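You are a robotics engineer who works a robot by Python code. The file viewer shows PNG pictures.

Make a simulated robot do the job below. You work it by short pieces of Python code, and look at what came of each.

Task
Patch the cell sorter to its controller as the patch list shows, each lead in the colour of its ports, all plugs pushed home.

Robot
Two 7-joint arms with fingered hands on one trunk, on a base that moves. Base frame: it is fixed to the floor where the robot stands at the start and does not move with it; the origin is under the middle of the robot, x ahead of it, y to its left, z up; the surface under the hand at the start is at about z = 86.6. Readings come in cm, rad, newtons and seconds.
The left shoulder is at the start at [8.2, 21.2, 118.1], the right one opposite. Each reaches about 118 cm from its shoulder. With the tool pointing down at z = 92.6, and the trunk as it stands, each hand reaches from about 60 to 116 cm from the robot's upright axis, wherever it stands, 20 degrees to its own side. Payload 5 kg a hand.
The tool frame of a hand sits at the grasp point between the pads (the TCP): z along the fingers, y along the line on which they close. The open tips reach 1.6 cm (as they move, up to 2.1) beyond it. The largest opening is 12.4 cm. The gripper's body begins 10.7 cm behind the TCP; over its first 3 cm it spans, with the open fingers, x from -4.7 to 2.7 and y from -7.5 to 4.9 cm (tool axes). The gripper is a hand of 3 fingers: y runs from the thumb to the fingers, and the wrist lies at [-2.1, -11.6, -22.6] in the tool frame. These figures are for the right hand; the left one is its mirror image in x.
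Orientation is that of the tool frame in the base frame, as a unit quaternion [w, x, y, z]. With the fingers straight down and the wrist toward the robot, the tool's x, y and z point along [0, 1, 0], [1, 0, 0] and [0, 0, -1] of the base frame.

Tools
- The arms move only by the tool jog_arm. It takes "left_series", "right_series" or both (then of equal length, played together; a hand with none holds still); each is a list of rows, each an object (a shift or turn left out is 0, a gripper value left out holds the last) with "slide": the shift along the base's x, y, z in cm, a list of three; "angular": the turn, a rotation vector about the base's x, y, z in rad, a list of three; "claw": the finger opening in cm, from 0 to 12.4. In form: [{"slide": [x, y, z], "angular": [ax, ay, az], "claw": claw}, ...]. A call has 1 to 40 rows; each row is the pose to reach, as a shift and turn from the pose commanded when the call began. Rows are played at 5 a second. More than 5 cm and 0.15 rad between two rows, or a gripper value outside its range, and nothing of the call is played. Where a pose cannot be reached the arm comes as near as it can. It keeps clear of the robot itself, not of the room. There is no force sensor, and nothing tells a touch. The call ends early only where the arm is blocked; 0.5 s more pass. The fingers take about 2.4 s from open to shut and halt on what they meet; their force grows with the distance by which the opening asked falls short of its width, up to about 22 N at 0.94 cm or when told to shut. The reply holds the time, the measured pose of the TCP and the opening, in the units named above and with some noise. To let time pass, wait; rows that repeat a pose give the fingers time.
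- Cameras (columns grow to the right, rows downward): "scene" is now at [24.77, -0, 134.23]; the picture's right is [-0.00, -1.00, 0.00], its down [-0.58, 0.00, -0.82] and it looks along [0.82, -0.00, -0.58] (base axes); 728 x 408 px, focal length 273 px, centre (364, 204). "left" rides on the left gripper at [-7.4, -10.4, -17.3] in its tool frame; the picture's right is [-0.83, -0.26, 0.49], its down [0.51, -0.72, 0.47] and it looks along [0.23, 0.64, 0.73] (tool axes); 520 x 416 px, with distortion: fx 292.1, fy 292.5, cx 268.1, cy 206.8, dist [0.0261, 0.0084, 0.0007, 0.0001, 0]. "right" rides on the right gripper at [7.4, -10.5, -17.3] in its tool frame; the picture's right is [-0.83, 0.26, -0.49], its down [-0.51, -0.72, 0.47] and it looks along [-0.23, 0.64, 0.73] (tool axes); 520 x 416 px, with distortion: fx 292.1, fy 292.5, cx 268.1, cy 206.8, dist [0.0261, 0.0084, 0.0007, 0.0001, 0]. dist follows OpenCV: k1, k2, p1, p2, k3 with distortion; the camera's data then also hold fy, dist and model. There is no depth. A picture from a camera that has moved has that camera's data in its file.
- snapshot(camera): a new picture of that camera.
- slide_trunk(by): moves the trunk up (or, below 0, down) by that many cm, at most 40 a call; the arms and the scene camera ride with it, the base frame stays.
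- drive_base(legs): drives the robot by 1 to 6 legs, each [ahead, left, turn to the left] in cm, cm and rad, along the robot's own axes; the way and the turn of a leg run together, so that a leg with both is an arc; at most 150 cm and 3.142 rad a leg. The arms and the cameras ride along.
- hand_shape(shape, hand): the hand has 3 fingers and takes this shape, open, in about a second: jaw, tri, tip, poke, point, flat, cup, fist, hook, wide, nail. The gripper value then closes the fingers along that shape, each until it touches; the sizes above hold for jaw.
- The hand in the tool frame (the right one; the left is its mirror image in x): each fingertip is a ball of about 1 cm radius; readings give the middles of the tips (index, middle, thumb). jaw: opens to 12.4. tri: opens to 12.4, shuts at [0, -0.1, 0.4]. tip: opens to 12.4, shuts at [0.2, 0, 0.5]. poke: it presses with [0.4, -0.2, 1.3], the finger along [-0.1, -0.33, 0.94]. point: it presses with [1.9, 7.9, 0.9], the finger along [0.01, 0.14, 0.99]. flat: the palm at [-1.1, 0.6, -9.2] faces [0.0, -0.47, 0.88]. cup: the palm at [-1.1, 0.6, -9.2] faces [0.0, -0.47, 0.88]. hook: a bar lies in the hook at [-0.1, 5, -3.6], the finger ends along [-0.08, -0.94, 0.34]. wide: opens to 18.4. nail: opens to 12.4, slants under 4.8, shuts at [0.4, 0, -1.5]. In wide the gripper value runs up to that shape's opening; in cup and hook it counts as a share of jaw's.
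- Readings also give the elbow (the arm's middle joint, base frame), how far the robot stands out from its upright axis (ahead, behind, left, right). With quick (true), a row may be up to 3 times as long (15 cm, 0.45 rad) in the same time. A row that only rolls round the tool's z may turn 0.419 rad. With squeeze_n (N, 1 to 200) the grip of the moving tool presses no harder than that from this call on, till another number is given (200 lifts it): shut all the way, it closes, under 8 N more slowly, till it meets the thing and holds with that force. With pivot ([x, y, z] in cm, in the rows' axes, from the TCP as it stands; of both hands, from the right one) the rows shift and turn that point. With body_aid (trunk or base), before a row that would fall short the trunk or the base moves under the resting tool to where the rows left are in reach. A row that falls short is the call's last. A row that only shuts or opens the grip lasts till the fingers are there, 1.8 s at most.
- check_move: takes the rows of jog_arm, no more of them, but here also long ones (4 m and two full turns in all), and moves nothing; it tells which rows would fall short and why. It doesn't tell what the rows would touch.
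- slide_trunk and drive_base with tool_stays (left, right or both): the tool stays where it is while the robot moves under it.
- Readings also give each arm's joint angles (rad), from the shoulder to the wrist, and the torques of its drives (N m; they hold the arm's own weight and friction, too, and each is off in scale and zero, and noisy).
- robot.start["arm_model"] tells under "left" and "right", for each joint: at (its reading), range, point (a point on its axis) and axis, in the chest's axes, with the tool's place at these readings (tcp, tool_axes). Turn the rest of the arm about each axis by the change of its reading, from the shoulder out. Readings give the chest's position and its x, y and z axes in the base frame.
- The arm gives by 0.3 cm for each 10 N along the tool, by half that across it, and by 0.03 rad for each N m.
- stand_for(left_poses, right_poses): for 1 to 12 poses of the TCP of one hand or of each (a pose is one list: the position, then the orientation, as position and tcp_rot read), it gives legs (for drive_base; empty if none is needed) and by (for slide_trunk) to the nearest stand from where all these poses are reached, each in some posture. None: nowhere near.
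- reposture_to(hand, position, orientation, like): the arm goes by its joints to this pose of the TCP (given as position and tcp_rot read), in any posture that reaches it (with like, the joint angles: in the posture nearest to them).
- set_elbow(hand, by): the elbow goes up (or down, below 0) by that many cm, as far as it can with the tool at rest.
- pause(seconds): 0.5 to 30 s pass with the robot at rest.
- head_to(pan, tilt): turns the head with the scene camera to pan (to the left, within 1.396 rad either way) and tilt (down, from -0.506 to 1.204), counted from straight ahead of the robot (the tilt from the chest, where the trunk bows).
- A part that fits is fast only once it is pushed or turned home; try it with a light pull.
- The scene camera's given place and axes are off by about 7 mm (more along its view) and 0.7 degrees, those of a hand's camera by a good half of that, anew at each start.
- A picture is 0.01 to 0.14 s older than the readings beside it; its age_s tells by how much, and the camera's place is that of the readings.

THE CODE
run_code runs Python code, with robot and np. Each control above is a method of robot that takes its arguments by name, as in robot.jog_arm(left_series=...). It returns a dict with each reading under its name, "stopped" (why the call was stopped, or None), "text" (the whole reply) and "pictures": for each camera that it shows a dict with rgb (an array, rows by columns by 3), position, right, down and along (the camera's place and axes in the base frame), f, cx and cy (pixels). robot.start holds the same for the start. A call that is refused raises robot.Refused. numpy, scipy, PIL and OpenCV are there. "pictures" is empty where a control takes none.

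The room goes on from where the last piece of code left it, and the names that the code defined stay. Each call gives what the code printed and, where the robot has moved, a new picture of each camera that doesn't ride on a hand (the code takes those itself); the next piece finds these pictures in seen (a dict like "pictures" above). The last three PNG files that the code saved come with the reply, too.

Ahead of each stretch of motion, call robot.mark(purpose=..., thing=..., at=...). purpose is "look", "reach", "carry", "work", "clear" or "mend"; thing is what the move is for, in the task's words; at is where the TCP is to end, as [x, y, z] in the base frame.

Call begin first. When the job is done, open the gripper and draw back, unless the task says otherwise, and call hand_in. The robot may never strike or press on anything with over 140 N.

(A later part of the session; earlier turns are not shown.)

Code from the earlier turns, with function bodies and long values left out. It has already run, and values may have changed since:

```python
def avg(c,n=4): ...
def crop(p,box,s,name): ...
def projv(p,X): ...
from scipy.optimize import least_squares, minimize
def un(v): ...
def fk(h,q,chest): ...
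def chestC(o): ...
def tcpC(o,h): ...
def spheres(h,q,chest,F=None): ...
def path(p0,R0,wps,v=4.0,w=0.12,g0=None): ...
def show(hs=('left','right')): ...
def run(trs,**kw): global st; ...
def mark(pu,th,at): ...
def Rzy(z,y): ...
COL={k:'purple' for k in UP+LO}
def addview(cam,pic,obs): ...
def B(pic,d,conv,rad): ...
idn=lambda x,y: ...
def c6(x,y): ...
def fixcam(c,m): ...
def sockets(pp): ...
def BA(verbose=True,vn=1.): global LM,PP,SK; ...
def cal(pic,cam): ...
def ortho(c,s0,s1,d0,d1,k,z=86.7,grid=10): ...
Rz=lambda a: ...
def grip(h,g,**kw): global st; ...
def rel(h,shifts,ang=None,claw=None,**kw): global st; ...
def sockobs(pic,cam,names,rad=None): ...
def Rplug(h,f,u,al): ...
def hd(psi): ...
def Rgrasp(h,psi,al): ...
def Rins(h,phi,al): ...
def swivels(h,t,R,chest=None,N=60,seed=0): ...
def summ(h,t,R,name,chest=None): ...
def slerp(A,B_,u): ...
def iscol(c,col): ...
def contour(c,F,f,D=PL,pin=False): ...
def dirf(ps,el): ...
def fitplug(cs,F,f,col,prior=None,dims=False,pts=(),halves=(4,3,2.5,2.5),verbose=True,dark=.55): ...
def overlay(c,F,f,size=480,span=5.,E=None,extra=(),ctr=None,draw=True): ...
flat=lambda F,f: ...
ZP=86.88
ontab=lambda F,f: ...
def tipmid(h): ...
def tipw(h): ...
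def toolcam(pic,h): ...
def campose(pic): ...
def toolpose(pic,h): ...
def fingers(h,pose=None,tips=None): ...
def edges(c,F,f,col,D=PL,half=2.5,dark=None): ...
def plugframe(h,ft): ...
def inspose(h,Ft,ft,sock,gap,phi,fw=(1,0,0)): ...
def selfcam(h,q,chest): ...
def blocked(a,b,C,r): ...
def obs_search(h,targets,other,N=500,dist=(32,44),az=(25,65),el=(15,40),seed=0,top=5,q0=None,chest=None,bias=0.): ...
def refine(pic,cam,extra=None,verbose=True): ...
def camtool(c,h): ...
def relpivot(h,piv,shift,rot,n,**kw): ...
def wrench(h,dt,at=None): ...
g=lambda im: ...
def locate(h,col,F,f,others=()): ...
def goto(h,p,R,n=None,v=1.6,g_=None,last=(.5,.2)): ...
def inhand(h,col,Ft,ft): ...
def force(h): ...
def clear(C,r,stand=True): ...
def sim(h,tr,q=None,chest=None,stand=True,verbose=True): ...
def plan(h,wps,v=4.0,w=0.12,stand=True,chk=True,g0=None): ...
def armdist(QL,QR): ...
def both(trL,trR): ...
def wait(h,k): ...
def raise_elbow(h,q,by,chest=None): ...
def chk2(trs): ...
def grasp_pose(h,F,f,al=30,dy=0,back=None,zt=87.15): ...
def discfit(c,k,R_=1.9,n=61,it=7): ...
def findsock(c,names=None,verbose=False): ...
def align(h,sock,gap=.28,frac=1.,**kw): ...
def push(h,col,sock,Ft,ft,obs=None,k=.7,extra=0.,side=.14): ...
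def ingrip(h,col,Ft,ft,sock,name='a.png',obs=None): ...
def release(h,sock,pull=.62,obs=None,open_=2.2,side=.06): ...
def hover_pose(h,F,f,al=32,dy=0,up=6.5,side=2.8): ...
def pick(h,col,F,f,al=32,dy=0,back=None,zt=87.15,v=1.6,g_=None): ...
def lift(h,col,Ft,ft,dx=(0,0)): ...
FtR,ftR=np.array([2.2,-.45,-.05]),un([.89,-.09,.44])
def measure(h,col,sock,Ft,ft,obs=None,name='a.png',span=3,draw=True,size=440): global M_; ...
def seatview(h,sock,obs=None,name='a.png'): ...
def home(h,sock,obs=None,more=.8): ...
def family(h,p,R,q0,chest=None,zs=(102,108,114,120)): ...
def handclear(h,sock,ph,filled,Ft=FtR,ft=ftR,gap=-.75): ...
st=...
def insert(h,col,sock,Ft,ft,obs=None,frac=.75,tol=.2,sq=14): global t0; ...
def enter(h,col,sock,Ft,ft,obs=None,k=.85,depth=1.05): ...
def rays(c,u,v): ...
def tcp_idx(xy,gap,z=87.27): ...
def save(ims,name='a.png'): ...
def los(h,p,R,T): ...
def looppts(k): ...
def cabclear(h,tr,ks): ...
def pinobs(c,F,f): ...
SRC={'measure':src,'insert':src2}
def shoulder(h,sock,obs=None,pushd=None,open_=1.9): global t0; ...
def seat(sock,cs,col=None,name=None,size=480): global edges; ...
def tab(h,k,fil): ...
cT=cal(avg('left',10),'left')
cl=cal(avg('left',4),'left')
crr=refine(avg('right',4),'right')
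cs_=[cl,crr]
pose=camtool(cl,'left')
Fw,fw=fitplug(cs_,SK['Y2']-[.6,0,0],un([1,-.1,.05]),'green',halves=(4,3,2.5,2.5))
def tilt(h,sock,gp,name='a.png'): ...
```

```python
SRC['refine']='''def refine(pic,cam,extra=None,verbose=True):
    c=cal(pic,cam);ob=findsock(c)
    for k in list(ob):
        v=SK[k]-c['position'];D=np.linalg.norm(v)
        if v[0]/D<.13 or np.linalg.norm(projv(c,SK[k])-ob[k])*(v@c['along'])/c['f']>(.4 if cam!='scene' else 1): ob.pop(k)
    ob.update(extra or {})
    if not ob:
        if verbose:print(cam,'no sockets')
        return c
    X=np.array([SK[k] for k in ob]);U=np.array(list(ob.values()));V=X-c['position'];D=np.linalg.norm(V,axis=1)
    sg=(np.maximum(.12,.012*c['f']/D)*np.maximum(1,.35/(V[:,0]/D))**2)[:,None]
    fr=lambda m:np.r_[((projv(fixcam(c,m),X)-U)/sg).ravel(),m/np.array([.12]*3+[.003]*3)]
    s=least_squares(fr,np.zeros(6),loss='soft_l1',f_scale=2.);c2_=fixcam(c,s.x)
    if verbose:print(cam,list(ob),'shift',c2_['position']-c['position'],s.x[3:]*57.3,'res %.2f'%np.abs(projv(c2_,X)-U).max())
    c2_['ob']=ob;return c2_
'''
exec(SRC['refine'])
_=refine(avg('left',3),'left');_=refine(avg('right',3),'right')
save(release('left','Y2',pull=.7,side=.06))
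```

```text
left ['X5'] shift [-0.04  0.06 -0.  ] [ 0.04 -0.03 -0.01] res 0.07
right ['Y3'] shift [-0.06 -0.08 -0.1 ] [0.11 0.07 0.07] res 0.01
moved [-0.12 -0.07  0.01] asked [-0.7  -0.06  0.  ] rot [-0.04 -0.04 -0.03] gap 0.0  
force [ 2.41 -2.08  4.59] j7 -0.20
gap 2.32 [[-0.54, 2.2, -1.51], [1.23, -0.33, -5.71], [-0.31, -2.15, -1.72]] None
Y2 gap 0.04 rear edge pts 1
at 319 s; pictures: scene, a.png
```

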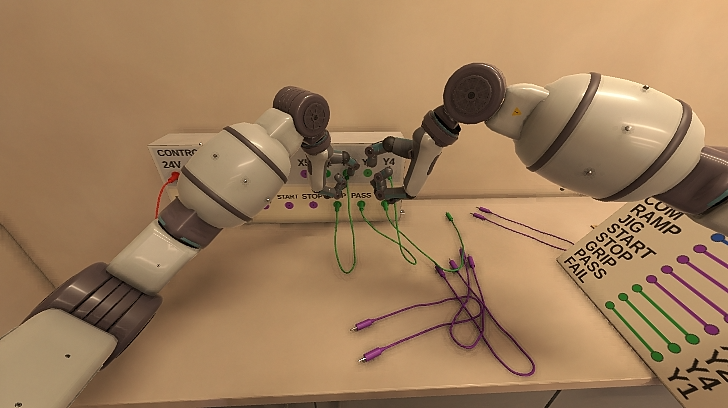

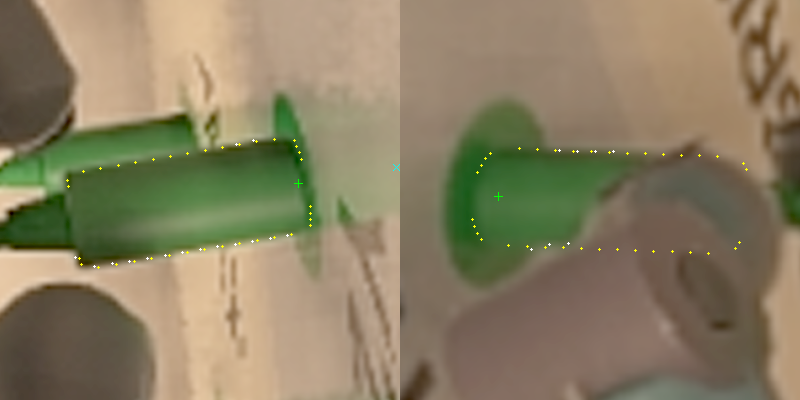

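```python
cs=cal(avg('scene',6),'scene')
F,f=fitplug([cT],np.array([11.8,104.1,ZP]),hd(112),'purple',prior=ontab,halves=(5,4,3,2.5))
F,f=fitplug([cs],F,f,'purple',prior=ontab,halves=(4,3,2.5))
hov,Rr=hover_pose('right',F,f);pG,RG=grasp_pose('right',F,f,al=32)
p_,R_=tcpC(st,'right')
trR=plan('right',[(np.array([19.,99,104]),slerp(R_,Rr,.55),2.4),(hov,Rr,2.4)],chk=False)
Q1=sim('right',trR,verbose=False)[0]
tr2=path(hov,Rr,[(pG,RG),(pG+[0,0,4],RG)],2,.1,g0=2.4);Q2=sim('right',tr2,q=Q1[-1])[0]
for ph in (5,15):
    pi_,Ri=inspose('right',FtR,ftR,SK['STOP'],1.0,ph)
    tr3=path(pG+[0,0,4],RG,[(np.array([17.,112,94]),slerp(RG,Ri,.4)),(np.array([29.,119,94]),slerp(RG,Ri,.85)),(pi_-[6,-1,-.8],Ri),(pi_-[2.5,0,-.1],Ri),(pi_,Ri)],4,.12,g0=0)
    Q3=sim('right',tr3,q=Q2[-1])[0]
oth=[spheres('right',Q3[-1],chestC(st))]
out=obs_search('left',[SK['STOP']-[.6,0,0]],oth,N=2500,az=(45,78),el=(10,35),dist=(30,46),top=8,q0=[1.41,.88,-.79,1.69,1.9,-1.19,2.15])
```

```text
F [ 11.68 104.15  86.88] psi 113.1 el 0.4 sd [0.02 0.02 0.02] [0.47 0.62] n [33] off [-0.] rms 0.36 
F [ 11.65 104.09  86.88] psi 112.8 el -0.0 sd [0.03 0.03 0.02] [1.12 0.57] n [35] off [0.08] rms 0.95 
right rows 20 err 0.000 lim 0.18 q [ 1.78  1.04 -1.4   2.33 -2.01  0.8  -2.02] elbow [-13.  44. 110.] {'stand': (-0.1, 9, 'elb')}
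right rows 8 err 0.000 lim 0.20 q [ 1.76  0.99 -1.42  2.25 -2.03  0.77 -2.05] elbow [-12.  45. 108.] {'table': (0.6, 4, 'tIP'), 'stand': (-1.1, 4, 'elb')}
right rows 19 err 0.000 lim 0.02 q [ 2.02 -0.06 -1.56  1.09 -2.26  1.93 -0.3 ] elbow [ 10.  89. 113.] {'table': (5.0, 0, 'tIP'), 'panel': (2.9, 18, 'cam'), 'stand': (-1.8, 1, 'elb'), 'plugs': (1.9, 18, 'iDIP')}
right rows 19 err 0.000 lim 0.02 q [ 1.9   0.   -1.34  1.17 -2.37  1.92 -0.32] elbow [  9.  86. 109.] {'table': (5.0, 0, 'mDIP'), 'panel': (3.3, 18, 'cam'), 'stand': (-1.8, 1, 'elb'), 'plugs': (1.3, 18, 'iDIP')}
2.38 [ 30.16 122.8   96.55] [ 1.16  0.97 -0.58  1.7   2.06 -1.04  1.59] {'az': 62, 'el': 25, 'D': 32, 'cl': np.float64(3.5), 'm': np.float64(0.8), 'sc': np.float64(12.2), 'ad': np.float64(4.1), 'vis': np.float64(0.7), 'ang': np.float64(0.42), 'uv': [[371.0, 122.0]]}
2.52 [ 28.42 125.18  96.38] [ 1.21  0.97 -0.6   1.61  2.14 -1.25  1.51] {'az': 66, 'el': 24, 'D': 33, 'cl': np.float64(3.4), 'm': np.float64(0.72), 'sc': np.float64(12.1), 'ad': np.float64(6.2), 'vis': np.float64(1.1), 'ang': np.float64(0.41), 'uv': [[404.0, 100.0]]}
2.58 [ 30.16 125.4   96.93] [ 1.25  0.98 -0.62  1.63  2.04 -1.2   1.53] {'az': 66, 'el': 29, 'D': 33, 'cl': np.float64(4.8), 'm': np.float64(0.8), 'sc': np.float64(12.1), 'ad': np.float64(5.2), 'vis': np.float64(1.0), 'ang': np.float64(0.43), 'uv': [[381.0, 125.0]]}
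2.62 [ 33.82 125.22  96.3 ] [ 1.39  1.08 -0.8   1.85  1.57 -1.02  2.26] {'az': 60, 'el': 34, 'D': 34, 'cl': np.float64(5.2), 'm': np.float64(0.66), 'sc': np.float64(11.9), 'ad': np.float64(4.1), 'vis': np.float64(0.5), 'ang': np.float64(0.43), 'uv': [[381.0, 234.0]]}
2.76 [ 32.18 127.29  96.8 ] [ 1.3   1.09 -0.72  1.72  2.02 -1.1   2.37] {'az': 68, 'el': 20, 'D': 36, 'cl': np.float64(4.4), 'm': np.float64(0.63), 'sc': np.float64(11.7), 'ad': np.float64(6.0), 'vis': np.float64(1.3), 'ang': np.float64(0.39), 'uv': [[410.0, 247.0]]}
2.81 [ 27.96 126.7   96.25] [ 1.33  1.04 -0.69  1.68  1.93 -1.29  1.52] {'az': 62, 'el': 34, 'D': 34, 'cl': np.float64(5.0), 'm': np.float64(0.72), 'sc': np.float64(12.0), 'ad': np.float64(6.1), 'vis': np.float64(0.7), 'ang': np.float64(0.54), 'uv': [[413.0, 106.0]]}
2.82 [ 33.7  129.06  96.05] [ 1.44  0.91 -0.72  1.41  1.94 -1.45  1.4 ] {'az': 77, 'el': 33, 'D': 33, 'cl': np.float64(3.9), 'm': np.float64(0.56), 'sc': np.float64(11.7), 'ad': np.float64(6.9), 'vis': np.float64(1.9), 'ang': np.float64(0.53), 'uv': [[399.0, 159.0]]}
2.84 [ 36.81 129.68  95.52] [ 1.32  1.04 -0.71  1.64  1.85 -1.04  2.01] {'az': 72, 'el': 25, 'D': 36, 'cl': np.float64(3.7), 'm': np.float64(0.87), 'sc': np.float64(12.2), 'ad': np.float64(6.8), 'vis': np.float64(1.6), 'ang': np.float64(0.29), 'uv': [[363.0, 260.0]]}
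at 319 s; pictures: none, as the robot has not moved
```

```python
for by in (10,14,18):
    q=raise_elbow('right',st['right_joint angles'],by); print('by',by,q,fk('right',q,chestC(st))[2][3])
    Q1=sim('right',trR,q=q)[0];Q2=sim('right',tr2,q=Q1[-1])[0];Q3=sim('right',tr3,q=Q2[-1])[0]
```

```text
by 10 [ 2.35  0.82 -1.66  1.88 -1.3   0.96 -0.  ] [ -4.58  50.33 125.88]
right rows 20 err 0.000 lim 0.18 q [ 2.14  1.03 -1.81  2.33 -2.04  0.62 -1.89] elbow [-12.  44. 118.] {'stand': (1.7, 19, 'elb')}
right rows 8 err 0.000 lim 0.20 q [ 2.11  0.98 -1.83  2.25 -2.07  0.59 -1.89] elbow [-10.  45. 117.] {'table': (0.6, 4, 'tIP'), 'stand': (0.4, 4, 'elb')}
right rows 19 err 0.000 lim 0.07 q [ 1.98  0.01 -1.47  1.17 -2.23  1.86 -0.26] elbow [ 10.  85. 112.] {'table': (5.0, 0, 'mDIP'), 'panel': (3.3, 18, 'cam'), 'stand': (1.1, 0, 'elb'), 'plugs': (1.3, 18, 'iDIP')}
by 14 [ 2.48  0.8  -1.84  1.88 -1.21  0.87 -0.04] [ -5.26  50.88 130.01]
right rows 20 err 0.000 lim 0.18 q [ 2.28  1.01 -1.97  2.33 -2.07  0.54 -1.82] elbow [-11.  44. 121.] {'stand': (3.9, 19, 'elb')}
right rows 8 err 0.000 lim 0.20 q [ 2.24  0.95 -1.98  2.25 -2.11  0.51 -1.81] elbow [ -9.  46. 121.] {'table': (0.6, 4, 'tIP'), 'stand': (2.0, 3, 'elb')}
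right rows 19 err 0.000 lim 0.12 q [ 2.04  0.02 -1.56  1.17 -2.14  1.81 -0.22] elbow [ 10.  85. 114.] {'table': (5.0, 0, 'mDIP'), 'panel': (3.3, 18, 'cam'), 'stand': (3.1, 1, 'elb'), 'plugs': (1.3, 18, 'iDIP')}
by 18 [ 2.61  0.77 -2.    1.88 -1.1   0.77 -0.1 ] [ -5.95  51.93 134.07]
right rows 20 err 0.000 lim 0.18 q [ 2.41  0.97 -2.12  2.33 -2.12  0.47 -1.74] elbow [-10.  45. 125.] {}
right rows 8 err 0.000 lim 0.20 q [ 2.35  0.91 -2.12  2.25 -2.16  0.44 -1.72] elbow [ -8.  47. 124.] {'table': (0.6, 4, 'tIP'), 'stand': (4.2, 4, 'elb')}
right rows 19 err 0.000 lim 0.17 q [ 2.08  0.02 -1.63  1.17 -2.06  1.77 -0.2 ] elbow [ 10.  85. 116.] {'table': (5.0, 0, 'mDIP'), 'panel': (3.3, 18, 'cam'), 'stand': (5.2, 1, 'elb'), 'plugs': (1.3, 18, 'iDIP')}
at 319 s; pictures: none, as the robot has not moved
```

```python
ch0=chestC(st); print(ch0)
def chs(dd,ds): return (ch0[0]+[dd,ds,0],)+tuple(ch0[1:])
FC,fC=np.array([50.,74.2,ZP]),hd(0)
def seqsim(ch,q,label):
    print('==',label)
    p,R=fk('right',q,ch)[:2]
    def go(name,wps,v=4):
        nonlocal q,p,R
        tr=path(p,R,wps,v,.12,g0=2.4);print(name,end=': ');q=sim('right',tr,q=q,chest=ch)[0][-1];p,R=tr[-1][:2]
    go('pickA',[(hov,Rr),(pG,RG)])
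    pi_,Ri=inspose('right',FtR,ftR,SK['STOP'],0.,12);go('STOP',[(np.array([29.,119,94]),slerp(RG,Ri,.85)),(pi_,Ri)])
    pc,Rc=grasp_pose('right',FC,fC,al=32);go('pickC',[(np.array([25.,110,105]),Ri),(np.array([28.,80,104]),Rc),(pc+[0,0,6],Rc),(pc,Rc)])
    pi_,Ri=inspose('right',FtR,ftR,SK['Y1'],0.,70);go('Y1',[(np.array([30.,80,104]),Rc),(np.array([30.,108,106]),Ri),(pi_,Ri)])
    pc,Rc=grasp_pose('right',np.array([28,83.5,ZP]),hd(8),al=32);go('pickB',[(np.array([25.,100,108]),slerp(Ri,Rc,.5)),(pc+[0,0,6],Rc),(pc,Rc)])
    pi_,Ri=inspose('right',FtR,ftR,SK['RAMP'],-1.,45);go('RAMP',[(np.array([20.,110,98]),slerp(Rc,Ri,.5)),(pi_,Ri)])
q=np.array(st['right_joint angles'])
for ds,by in ((0,20),(10,8),(10,14),(14,10)):
    seqsim(chs(0,ds),raise_elbow('right',q,by),'ds %d by %d'%(ds,by))
```

```text
(array([-38.62, 105.36, 119.17]), array([[ 0.85,  0.04,  0.52],
       [-0.03,  1.  , -0.02],
       [-0.52, -0.  ,  0.86]]))
== ds 0 by 20
pickA: right rows 22 err 0.000 lim 0.14 q [ 2.37  0.86 -2.24  2.23 -2.39  0.36 -1.5 ] elbow [ -6.  48. 124.] {'table': (0.6, 21, 'tIP')}
STOP: right rows 19 err 0.000 lim 0.17 q [ 2.1  -0.02 -1.66  1.11 -2.06  1.78 -0.23] elbow [ 10.  87. 117.] {'table': (1.3, 0, 'mDIP'), 'panel': (2.2, 18, 'cam'), 'plugs': (1.2, 18, 'iDIP')}
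pickC: right rows 26 err 0.000 lim 0.02 q [ 2.05  0.62 -1.77  1.45 -2.41  1.54 -0.46] elbow [  2.  57. 115.] {'table': (0.6, 25, 'tIP'), 'panel': (4.1, 23, 'cam'), 'plugs': (2.3, 0, 'iDIP')}
Y1: right rows 25 err 0.000 lim 0.06 q [ 1.91  0.42 -1.2   1.48 -1.77  1.26 -0.18] elbow [  6.  66. 110.] {'table': (2.0, 0, 'tIP'), 'panel': (2.5, 24, 'tIP'), 'plugs': (1.0, 24, 'iPIP')}
pickB: right rows 17 err 0.000 lim 0.15 q [ 2.02  0.78 -1.8   2.12 -2.47  1.82 -0.2 ] elbow [ -3.  52. 114.] {'table': (0.6, 16, 'tIP'), 'panel': (4.3, 0, 'tIP'), 'stand': (4.7, 16, 'elb'), 'plugs': (1.3, 0, 'iPIP')}
RAMP: right rows 20 err 0.000 lim 0.04 q [ 1.92 -0.26 -1.28  0.82 -2.16  1.47 -0.21] elbow [  8.  98. 111.] {'table': (1.6, 0, 'mDIP'), 'panel': (1.6, 19, 'tIP'), 'stand': (5.3, 0, 'elb'), 'plugs': (4.7, 19, 'tIP'), 'selfcam': (5.7, 9, 'ua1')}
== ds 10 by 8
pickA: right rows 22 err 0.000 lim 0.17 q [ 1.95  1.18 -1.74  2.21 -1.83  0.53 -2.32] elbow [-18.  51. 114.] {'table': (0.6, 21, 'tIP')}
STOP: right rows 19 err 0.000 lim 0.03 q [ 1.93  0.17 -1.39  1.3  -2.34  1.92 -0.35] elbow [  9.  88. 110.] {'table': (1.3, 0, 'mDIP'), 'panel': (2.2, 18, 'cam'), 'plugs': (1.2, 18, 'iDIP')}
pickC: right rows 26 err 0.000 lim 0.02 q [ 2.02  0.76 -1.73  1.44 -2.45  1.44 -0.57] elbow [ -2.  62. 114.] {'table': (0.6, 25, 'tIP'), 'panel': (4.1, 23, 'cam'), 'plugs': (2.3, 0, 'iDIP')}
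Y1: right rows 25 err 0.000 lim 0.14 q [ 1.95  0.6  -1.27  1.52 -1.64  1.2  -0.29] elbow [  2.  68. 112.] {'table': (2.0, 0, 'tIP'), 'panel': (2.5, 24, 'tIP'), 'plugs': (1.0, 24, 'iPIP')}
pickB: right rows 17 err 0.000 lim 0.28 q [ 2.01  0.98 -1.79  2.13 -2.54  1.69 -0.34] elbow [-10.  55. 114.] {'table': (0.6, 16, 'tIP'), 'panel': (4.3, 0, 'tIP'), 'plugs': (1.3, 0, 'iPIP')}
RAMP: right rows 20 err 0.000 lim 0.09 q [ 1.93 -0.02 -1.35  1.1  -2.07  1.48 -0.16] elbow [ 10.  97. 110.] {'table': (1.6, 0, 'mDIP'), 'panel': (1.6, 19, 'tIP'), 'plugs': (4.7, 19, 'tIP')}
== ds 10 by 14
pickA: right rows 22 err 0.000 lim 0.17 q [ 2.18  1.15 -2.    2.21 -1.84  0.43 -2.26] elbow [-17.  51. 118.] {'table': (0.6, 21, 'tIP')}
STOP: right rows 19 err 0.000 lim 0.10 q [ 2.02  0.18 -1.53  1.3  -2.2   1.84 -0.29] elbow [ 10.  87. 114.] {'table': (1.3, 0, 'mDIP'), 'panel': (2.2, 18, 'cam'), 'plugs': (1.2, 18, 'iDIP')}
pickC: right rows 26 err 0.000 lim 0.02 q [ 2.02  0.76 -1.73  1.44 -2.45  1.44 -0.57] elbow [ -2.  62. 114.] {'table': (0.6, 25, 'tIP'), 'panel': (4.1, 23, 'cam'), 'plugs': (2.3, 0, 'iDIP')}
Y1: right rows 25 err 0.000 lim 0.14 q [ 1.95  0.6  -1.27  1.52 -1.64  1.2  -0.29] elbow [  2.  68. 112.] {'table': (2.0, 0, 'tIP'), 'panel': (2.5, 24, 'tIP'), 'plugs': (1.0, 24, 'iPIP')}
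pickB: right rows 17 err 0.000 lim 0.28 q [ 2.01  0.98 -1.79  2.13 -2.54  1.69 -0.34] elbow [-10.  55. 114.] {'table': (0.6, 16, 'tIP'), 'panel': (4.3, 0, 'tIP'), 'plugs': (1.3, 0, 'iPIP')}
RAMP: right rows 20 err 0.000 lim 0.09 q [ 1.93 -0.02 -1.35  1.1  -2.07  1.48 -0.16] elbow [ 10.  97. 110.] {'table': (1.6, 0, 'mDIP'), 'panel': (1.6, 19, 'tIP'), 'plugs': (4.7, 19, 'tIP')}
== ds 14 by 10
pickA: right rows 22 err 0.000 lim 0.20 q [ 2.01  1.25 -1.8   2.18 -1.67  0.5  -2.5 ] elbow [-21.  53. 115.] {'table': (0.6, 21, 'tIP')}
STOP: right rows 19 err 0.000 lim 0.08 q [ 1.97  0.26 -1.47  1.36 -2.26  1.87 -0.33] elbow [  9.  88. 112.] {'table': (1.3, 0, 'mDIP'), 'panel': (2.2, 18, 'cam'), 'plugs': (1.2, 18, 'iDIP')}
pickC: right rows 26 err 0.000 lim 0.02 q [ 2.    0.8  -1.7   1.41 -2.46  1.4  -0.62] elbow [ -3.  65. 114.] {'table': (0.6, 25, 'tIP'), 'panel': (4.1, 23, 'cam'), 'plugs': (2.3, 0, 'iDIP')}
Y1: right rows 25 err 0.000 lim 0.18 q [ 1.96  0.66 -1.28  1.53 -1.59  1.19 -0.35] elbow [  1.  70. 113.] {'table': (2.0, 0, 'tIP'), 'panel': (2.5, 24, 'tIP'), 'plugs': (1.0, 24, 'iPIP')}
pickB: right rows 17 err 0.000 lim 0.30 q [ 1.99  1.06 -1.77  2.13 -2.57  1.63 -0.4 ] elbow [-13.  57. 114.] {'table': (0.6, 16, 'tIP'), 'panel': (4.3, 0, 'tIP'), 'plugs': (1.3, 0, 'iPIP')}
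RAMP: right rows 20 err 0.000 lim 0.12 q [ 1.93  0.07 -1.36  1.19 -2.05  1.48 -0.16] elbow [ 10.  97. 110.] {'table': (1.6, 0, 'mDIP'), 'panel': (1.6, 19, 'tIP'), 'plugs': (4.7, 19, 'tIP')}
at 319 s; pictures: none, as the robot has not moved
```

```python
mark('reach','purple lead plug (for STOP)',pG)
st=robot.set_elbow(hand='right',by=20)
show(('right',))
p_,R_=tcpC(st,'right')
trR=plan('right',[(np.array([19.,99,104]),slerp(R_,Rr,.55),2.4),(hov,Rr,2.4)],chk=False)
pl_,Rl_=tcpC(st,'left')
obL=out[6][1:3]
WL=(obL[0]+[-7,7,9],obL[1])
trL=plan('left',[(pl_-4.5*Rl_[:,2],Rl_,2.4),(np.array([33.,120,108]),slerp(Rl_,WL[1],.45),2.4),(WL[0],WL[1],2.4)],chk=False)
both(trL,trR);cabclear('left',trL+path(*WL,[obL],3,.1,g0=2.4),['24V','0V','FEED','COM']);cabclear('right',trR,['Y4','Y2','GRIP','PASS']);chk2({'left':trL,'right':trR})
```

```text
right p [ 31.63 101.29 109.83] z [ 0.48  0.83 -0.28] x [ 0.85 -0.52 -0.1 ] gap 2.28 q [ 2.65  0.75 -2.07  1.88 -1.05  0.73 -0.13] elb [ -6.2   52.13 135.52]
right rows 21 err 0.000 lim 0.18 q [ 2.46  0.95 -2.18  2.33 -2.14  0.44 -1.69] elbow [-10.  46. 126.] {}
left rows 11 err 0.000 lim 0.15 q [ 1.25  0.92 -0.24  1.56  1.87 -1.74  1.54] elbow [-13. 163.  98.] {'panel': (3.0, 0, 'tIP'), 'plugs': (2.1, 0, 'mDIP')}
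arms (9.5, 0, 'w1', 'tIP')
cables left (np.float64(0.9), 15, 'palm1', array([ 38.  , 145.69, 100.  ]))
cables right (np.float64(10.1), 0, 'iDIP', array([ 38.  ,  94.37, 100.  ]))
check: every row is in reach
left
at 321 s; pictures: scene
```

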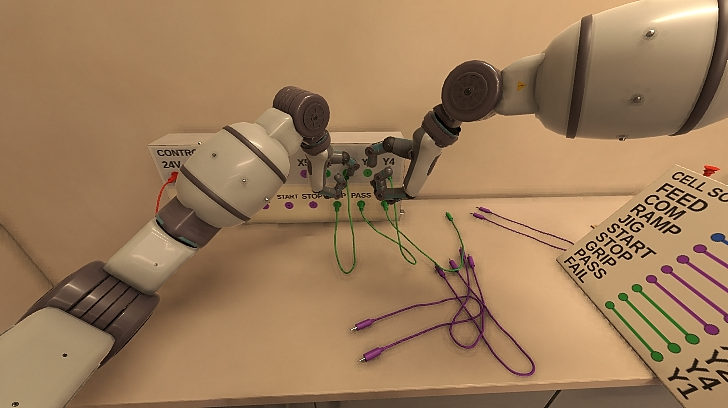

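```python
def cabdist(h,q,ks):
    P=np.vstack([looppts(k) for k in ks]);C,r=spheres(h,q,chestC(st));return (np.linalg.norm(C[:,None]-P[None],axis=2)-r[:,None]).min()
good=[o for o in out if cabdist('left',o[3],['24V','0V','FEED','COM'])>3 and o[4]['vis']>.9 and o[4]['ad']>5]
for o in good[:5]: print(o[1],o[4],cabdist('left',o[3],['24V','0V','FEED','COM']))
obL=good[0][1:3]
WL=(obL[0]+[-4,8,9],obL[1])
trL=plan('left',[(pl_-4.5*Rl_[:,2],Rl_,2.4),(np.array([33.,120,108]),slerp(Rl_,WL[1],.45),2.4),(WL[0],WL[1],2.4)],chk=False)
both(trL,trR);cabclear('left',trL+path(*WL,[obL],3,.1,g0=2.4),['24V','0V','FEED','COM'])
ad=armdist(sim('left',trL,verbose=False)[0],sim('right',trR+tr2,verbose=False)[0]);print(ad)
if ad[0]>4:
    run({'left':trL,'right':trR})
    F,f,i0=locate('right','purple',F,f)
    cl=cal(avg('left'),'left'); cr=cal(avg('right'),'right')
    save([g(i0)],'a.png');save([g(cl['rgb']),g(cr['rgb'])],'b.png')
```

```text
[ 28.42 125.18  96.38] {'az': 66, 'el': 24, 'D': 33, 'cl': np.float64(3.4), 'm': np.float64(0.72), 'sc': np.float64(12.1), 'ad': np.float64(6.2), 'vis': np.float64(1.1), 'ang': np.float64(0.41), 'uv': [[404.0, 100.0]]} 3.066344937318072
[ 30.16 125.4   96.93] {'az': 66, 'el': 29, 'D': 33, 'cl': np.float64(4.8), 'm': np.float64(0.8), 'sc': np.float64(12.1), 'ad': np.float64(5.2), 'vis': np.float64(1.0), 'ang': np.float64(0.43), 'uv': [[381.0, 125.0]]} 4.602016277538586
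[ 32.18 127.29  96.8 ] {'az': 68, 'el': 20, 'D': 36, 'cl': np.float64(4.4), 'm': np.float64(0.63), 'sc': np.float64(11.7), 'ad': np.float64(6.0), 'vis': np.float64(1.3), 'ang': np.float64(0.39), 'uv': [[410.0, 247.0]]} 4.5098554687344325
[ 26.15 129.63  98.21] {'az': 64, 'el': 20, 'D': 39, 'cl': np.float64(5.0), 'm': np.float64(0.62), 'sc': np.float64(12.3), 'ad': np.float64(6.6), 'vis': np.float64(1.0), 'ang': np.float64(0.25), 'uv': [[423.0, 136.0]]} 5.774665169184346
[ 26.96 129.19  97.21] {'az': 66, 'el': 23, 'D': 38, 'cl': np.float64(4.4), 'm': np.float64(0.68), 'sc': np.float64(11.9), 'ad': np.float64(6.8), 'vis': np.float64(1.0), 'ang': np.float64(0.45), 'uv': [[399.0, 106.0]]} 3.7053615632282044
left rows 11 err 0.000 lim 0.15 q [ 1.04  0.85 -0.06  1.67  2.   -1.62  1.71] elbow [-16. 162.  92.] {'table': (5.4, 4, 'elb'), 'panel': (3.0, 0, 'tIP'), 'plugs': (2.1, 0, 'mDIP')}
arms (9.5, 0, 'w1', 'tIP')
cables left (np.float64(2.9), 15, 'w2', array([ 35.  , 151.39,  96.5 ]))
(9.5, 0, 'w1', 'tIP')
left miss [-0.02 -0.   -0.02] rot [ 0.02  0.03 -0.36]
right miss [-0.21 -0.04  0.14] rot [ 0.27 -0.14  0.03]
left p [ 24.4  133.18 105.36] z [-0.2  -0.97  0.16] x [-0.92  0.13 -0.36] gap 2.44 q [ 1.04  0.81 -0.02  1.67  1.97 -1.66  1.73] elb [-15.94 160.35  90.75]
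right p [  9.71 101.33  92.32] z [-0.2   0.49 -0.85] x [-0.33  0.78  0.53] gap 2.28 q [ 2.45  0.96 -2.15  2.34 -2.13  0.46 -1.71] elb [-10.45  45.35 125.67]
F [ 11.75 103.74  86.88] psi 113.4 el -0.3 sd [0.03 0.02 0.02] [0.85 0.63] n [21] off [0.32] rms 0.95
at 326 s; pictures: scene, a.png, b.png
```

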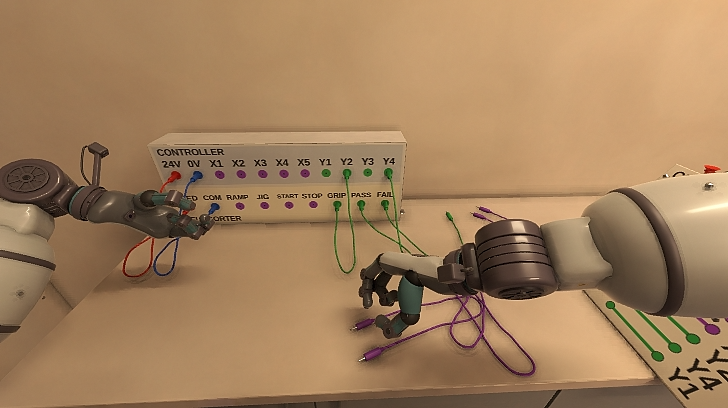

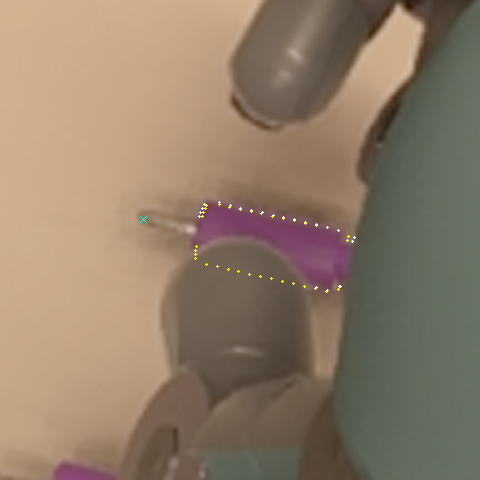

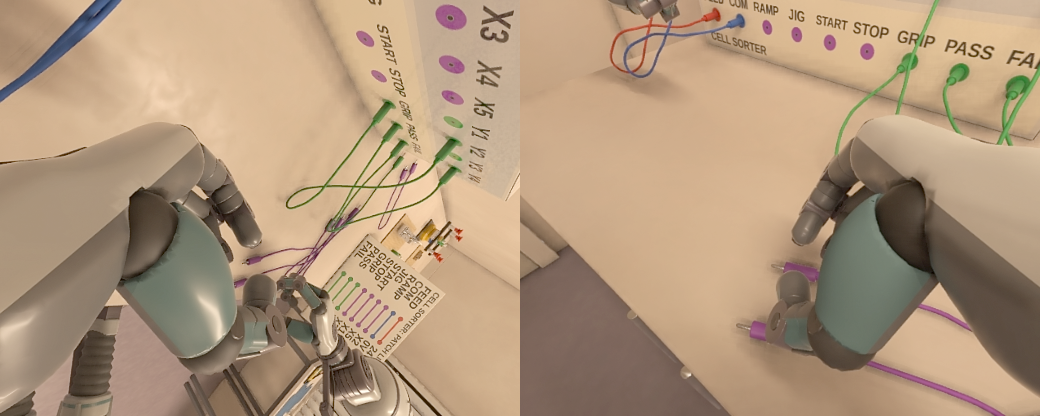

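```python
F,f,i0=locate('right','purple',F+.2*f,f)
c=cal(avg('right',4),'right')
save([g(i0),g(overlay(c,F,f,span=3,draw=False))],'a.png')
```

```text
F [ 11.75 103.74  86.88] psi 113.3 el -0.3 sd [0.03 0.02 0.02] [0.85 0.63] n [21] off [0.32] rms 0.90
at 326 s; pictures: a.png
```

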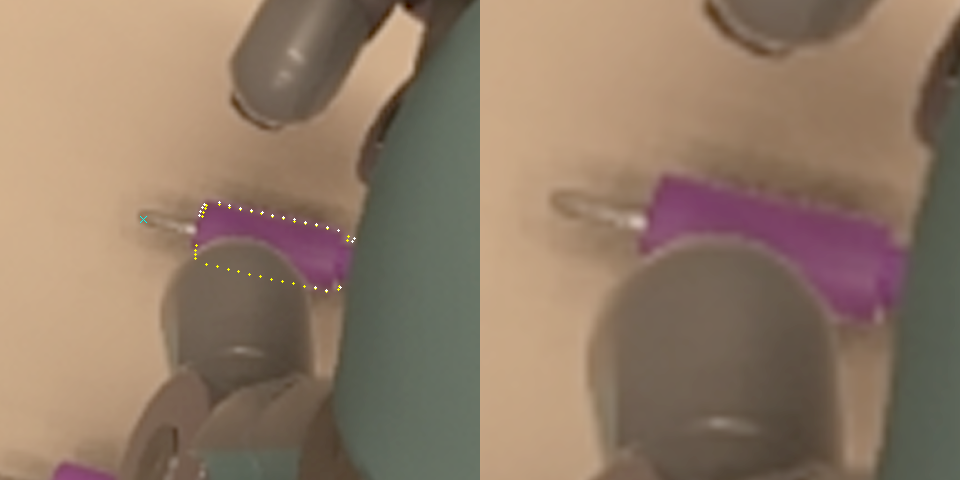

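```python
F=F+.15*f
Ft,ft,i1=pick('right','purple',F,f)
pi_,Ri=inspose('right',Ft,ft,SK['STOP'],1.0,12)
mark('carry','purple plug to STOP',pi_)
Ft,ft,i2=lift('right','purple',Ft,ft)
save([g(i1),g(i2)],'a.png')
pi_,Ri=inspose('right',Ft,ft,SK['STOP'],1.0,12)
p_,R_=tcpC(st,'right')
trR=plan('right',[(np.array([18.,109,94]),slerp(R_,Ri,.35)),(np.array([29.,118.5,94]),slerp(R_,Ri,.8)),(pi_-[6,-1.5,-.8],slerp(R_,Ri,.95)),(pi_-[2.5,0,-.1],Ri),(pi_,Ri)])
cabclear('right',trR,['Y2','GRIP'])
obL=good[1][1:3]
pl_,Rl_=tcpC(st,'left')
tl=path(pl_,Rl_,[obL],3,.1,g0=2.4)
sim('left',tl)
for by in (8,14): sim('left',tl,q=raise_elbow('left',st['left_joint angles'],by))
```

```text
right rows 3 err 0.000 lim 0.28 q [ 2.29  0.9  -2.13  2.22 -2.27  0.41 -1.67] elbow [ -7.  47. 122.] {'table': (0.6, 2, 'tIP'), 'stand': (4.8, 2, 'elb')}
moved [ 2.73  0.97 -6.51] asked [ 2.77  0.92 -6.69] rot [-0.15  0.42  0.29] gap 2.28  
tips off [-0.04  0.14  0.08] [[0.46, 2.18, -1.45], [-1.36, -0.35, -5.7], [0.21, -2.33, -1.62]]
gap 0.46 [[0.65, 1.02, -1.39], [-1.36, -0.58, -6.32], [0.28, -1.61, -1.71]] None
F [ 11.34 103.8   86.88] psi 115.9 el 0.2 sd [0.01 0.01 0.02] [0.57 0.58] n [25] off [-0.15] rms 0.44 
in tool [ 2.07 -0.54  0.03] [ 0.85 -0.05  0.53] back 2.26
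moved [ 0.1  -0.04  3.83] asked [0 0 4] rot [0. 0. 0.] gap 0.47  
in hand [ 2.08 -0.59 -0.  ] [ 0.88 -0.08  0.48] back 2.24 n 26 gap 0.47
right rows 18 err 0.000 lim 0.19 q [ 2.08  0.   -1.66  1.17 -2.1   1.78 -0.18] elbow [ 10.  86. 116.] {'table': (5.1, 0, 'mDIP'), 'panel': (3.6, 17, 'tIP'), 'stand': (5.7, 1, 'elb'), 'plugs': (1.2, 17, 'iDIP')}
  check: every row is in reach
cables right (np.float64(1.7), 16, 'iDIP', array([ 41.  , 108.87,  92.  ]))
left rows 5 err 0.000 lim 0.38 q [ 1.08  0.7  -0.17  1.62  1.73 -1.52  1.63] elbow [-13. 156.  88.] {'table': (1.2, 4, 'f2')}
left rows 5 err 0.000 lim 0.60 q [ 1.17  0.9  -0.46  1.62  1.94 -1.3   1.57] elbow [-14. 162.  95.] {'table': (4.8, 4, 'mPIP')}
left rows 5 err 0.000 lim 0.57 q [ 1.31  1.02 -0.71  1.62  2.1  -1.16  1.5 ] elbow [-14. 165. 101.] {'table': (4.8, 4, 'mPIP')}
at 331 s; pictures: scene, a.png
```

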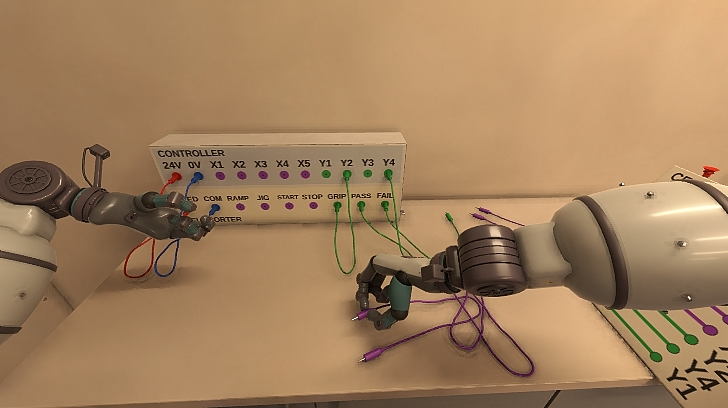

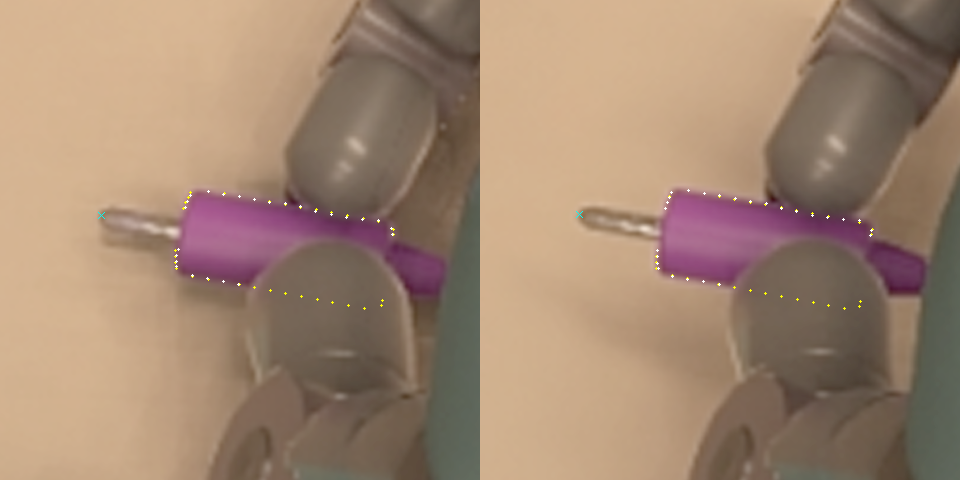

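```python
st=robot.set_elbow(hand='left',by=15)
show(('left',))
pl_,Rl_=tcpC(st,'left')
tl=plan('left',[obL],v=2.5,chk=False)
trL=wait('left',len(trR)-len(tl))+tl
ad=armdist(sim('left',trL,verbose=False)[0],sim('right',trR,verbose=False)[0]);print(ad);cabclear('left',trL,['24V','0V','FEED','COM'])
if ad[0]>3.5:
    run({'left':trL,'right':trR},squeeze_n=8)
    Ft,ft,i3=inhand('right','purple',Ft,ft)
    Ft,ft=measure('right','purple','STOP',Ft,ft)
    save([g(M_['cs'][0]['rgb']),g(M_['cs'][1]['rgb'])],'b.png')
```

```text
left p [ 24.39 133.21 105.34] z [-0.2  -0.97  0.16] x [-0.92  0.13 -0.36] gap 2.44 q [ 1.28  1.2  -0.63  1.66  2.36 -1.3   1.49] elb [-19.54 169.36 105.75]
left rows 6 err 0.000 lim 0.53 q [ 1.33  1.03 -0.74  1.63  2.11 -1.15  1.5 ] elbow [-14. 165. 101.] {'table': (4.8, 5, 'mPIP')}
(4.0, 16, 'tIP', 'w1')
cables left (np.float64(4.7), 17, 'w2', array([ 35.  , 151.39,  96.5 ]))
left miss [-0.08 -0.09  0.05] rot [-0.17 -0.19  0.29]
right miss [-0.04 -0.25 -0.11] rot [-0.05  0.17  0.02]
left p [ 30.08 125.32  96.98] z [-0.16 -0.99  0.06] x [-0.9   0.12 -0.43] gap 2.44 q [ 1.31  1.02 -0.72  1.63  2.1  -1.15  1.5 ] elb [-14.09 164.98 100.71]
right p [ 43.56 115.4   91.38] z [ 0.47  0.14 -0.87] x [ 0.88 -0.16  0.45] gap 0.29 q [ 2.09  0.   -1.67  1.18 -2.08  1.78 -0.18] elb [ 10.1   85.79 116.71]
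in hand [ 2.15 -0.58 -0.05] [ 0.89 -0.07  0.46] back 2.26 n 25 gap 0.29
socks [4, 4] n [25, 3] pin [1, 6] TIP [-1.03 -0.34 -0.33] (body only [-1.04 -0.26 -0.09] ) dir [-1.57 -3.48] in tool [ 2.05 -0.43  0.18] [ 0.85 -0.04  0.52] gap 0.29
at 337 s; pictures: scene, a.png, b.png
```

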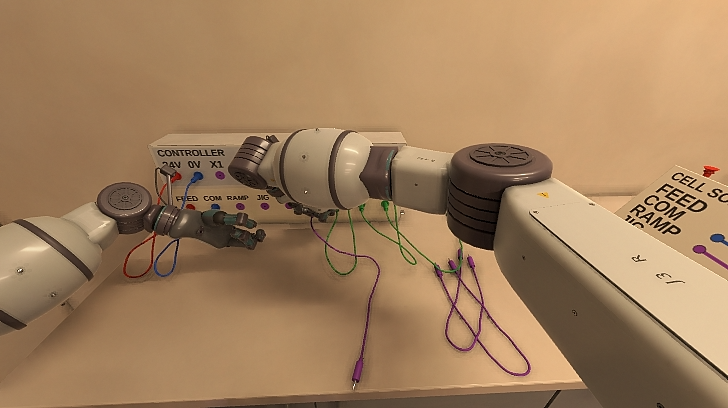

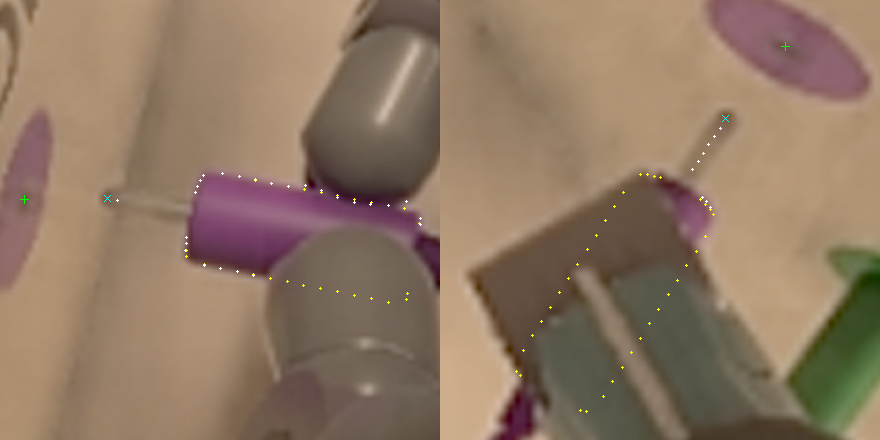

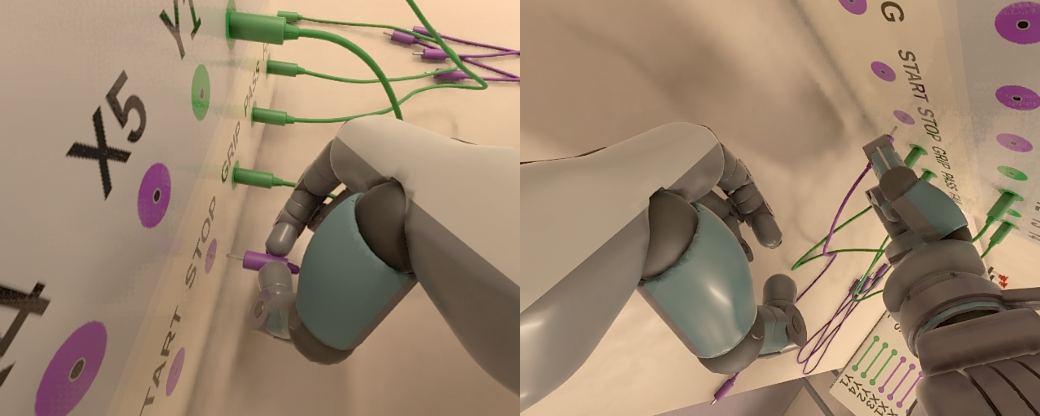

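```python
Ft,ft,ok=insert('right','purple','STOP',Ft,ft)
print(ok)
```

```text
moved [0.72 0.55 0.32] asked [0.69 0.28 0.19] rot [-0.27 -2.68  1.16] gap 0.42  
socks [4, 3] n [25, 4] pin [5, 6] TIP [-0.37  0.02 -0.01] (body only [-0.37  0.02 -0.04] ) dir [-0.85 -0.67] in tool [ 2.04 -0.43  0.18] [ 0.85 -0.03  0.52] gap 0.42
moved [ 1.22 -0.09 -0.05] asked [ 1.42 -0.01  0.01] rot [ 0.15 -0.05  0.04] gap 0.35  
force [ 5.16  1.49 -0.86] j7 -0.06
face [-0.68  0.07  0.02] dir [-1.45  0.1 ] back 2.09 n [24, 3] gap 0.35
gap 2.06 [[0.56, 1.91, -1.48], [-1.23, -0.39, -5.8], [0.31, -2.14, -1.67]] None
regrip shift [-1.54  0.16 -0.33]
moved [-1.41  0.05 -0.48] asked [-1.54  0.16 -0.33] rot [-0.03 -0.17 -0.08] gap 1.77  
gap 0.3 [[0.61, 1.03, -1.34], [-1.31, -0.4, -6.67], [0.33, -1.3, -1.62]] None
moved [0.91 0.14 0.11] asked [ 1.48 -0.1   0.  ] rot [ 0.05 -0.1   0.01] gap 0.29  
force [18.01  4.8  -0.47] j7 0.03
True
at 345 s; pictures: scene, a.png, b.png, c.png
```

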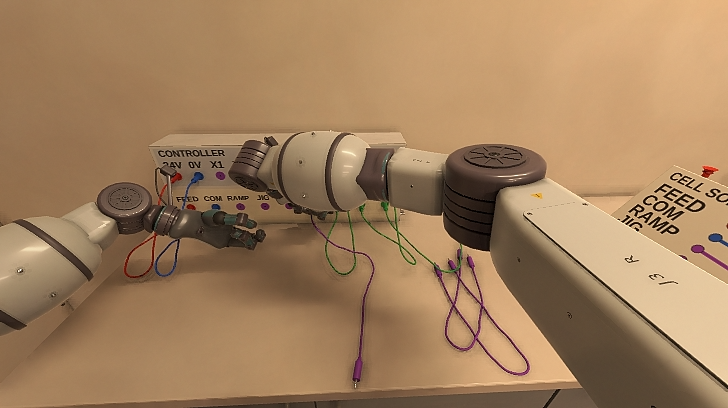

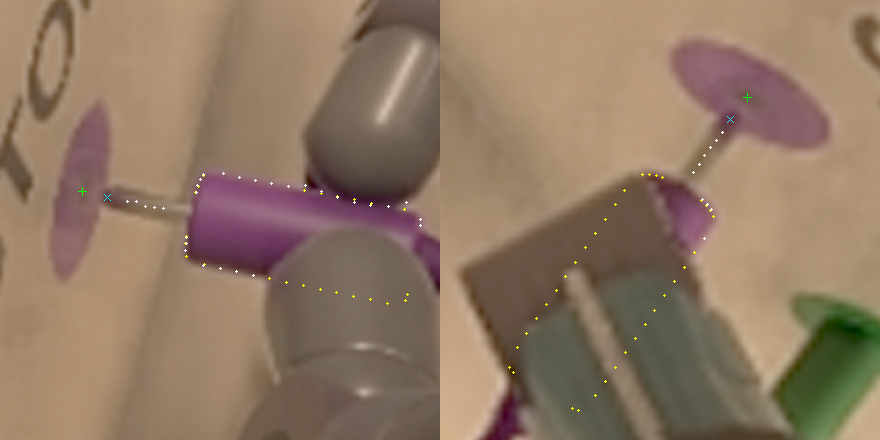

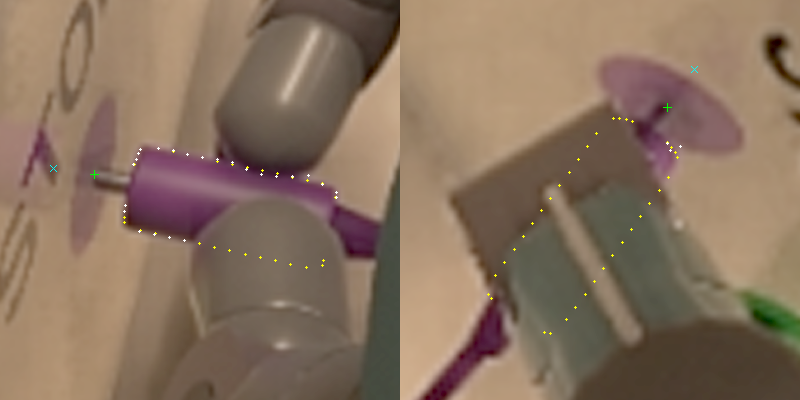

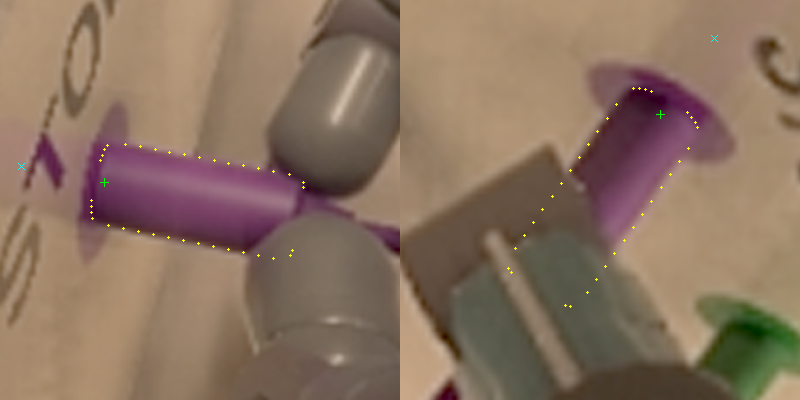

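```python
save(release('right','STOP',pull=.7,side=.06))
cs=cal(avg('scene',6),'scene')
save([ortho(cs,55,140,-4,52,12,grid=5)],'b.png')
cl=cal(avg('left',6),'left'); cr=cal(avg('right',6),'right')
crop(cl,(230,120,440,330),5,'c.png')
```

```text
moved [-0.11  0.03 -0.1 ] asked [-0.7   0.06  0.  ] rot [-0.02 -0.02  0.09] gap 0.18  
force [ 3.05  0.12 -2.82] j7 -0.03
gap 2.29 [[0.41, 2.13, -1.38], [-1.26, -0.44, -5.8], [0.31, -2.31, -1.63]] None
STOP gap 0.00 rear edge pts 2
at 347 s; pictures: scene, a.png, b.png, c.png
```

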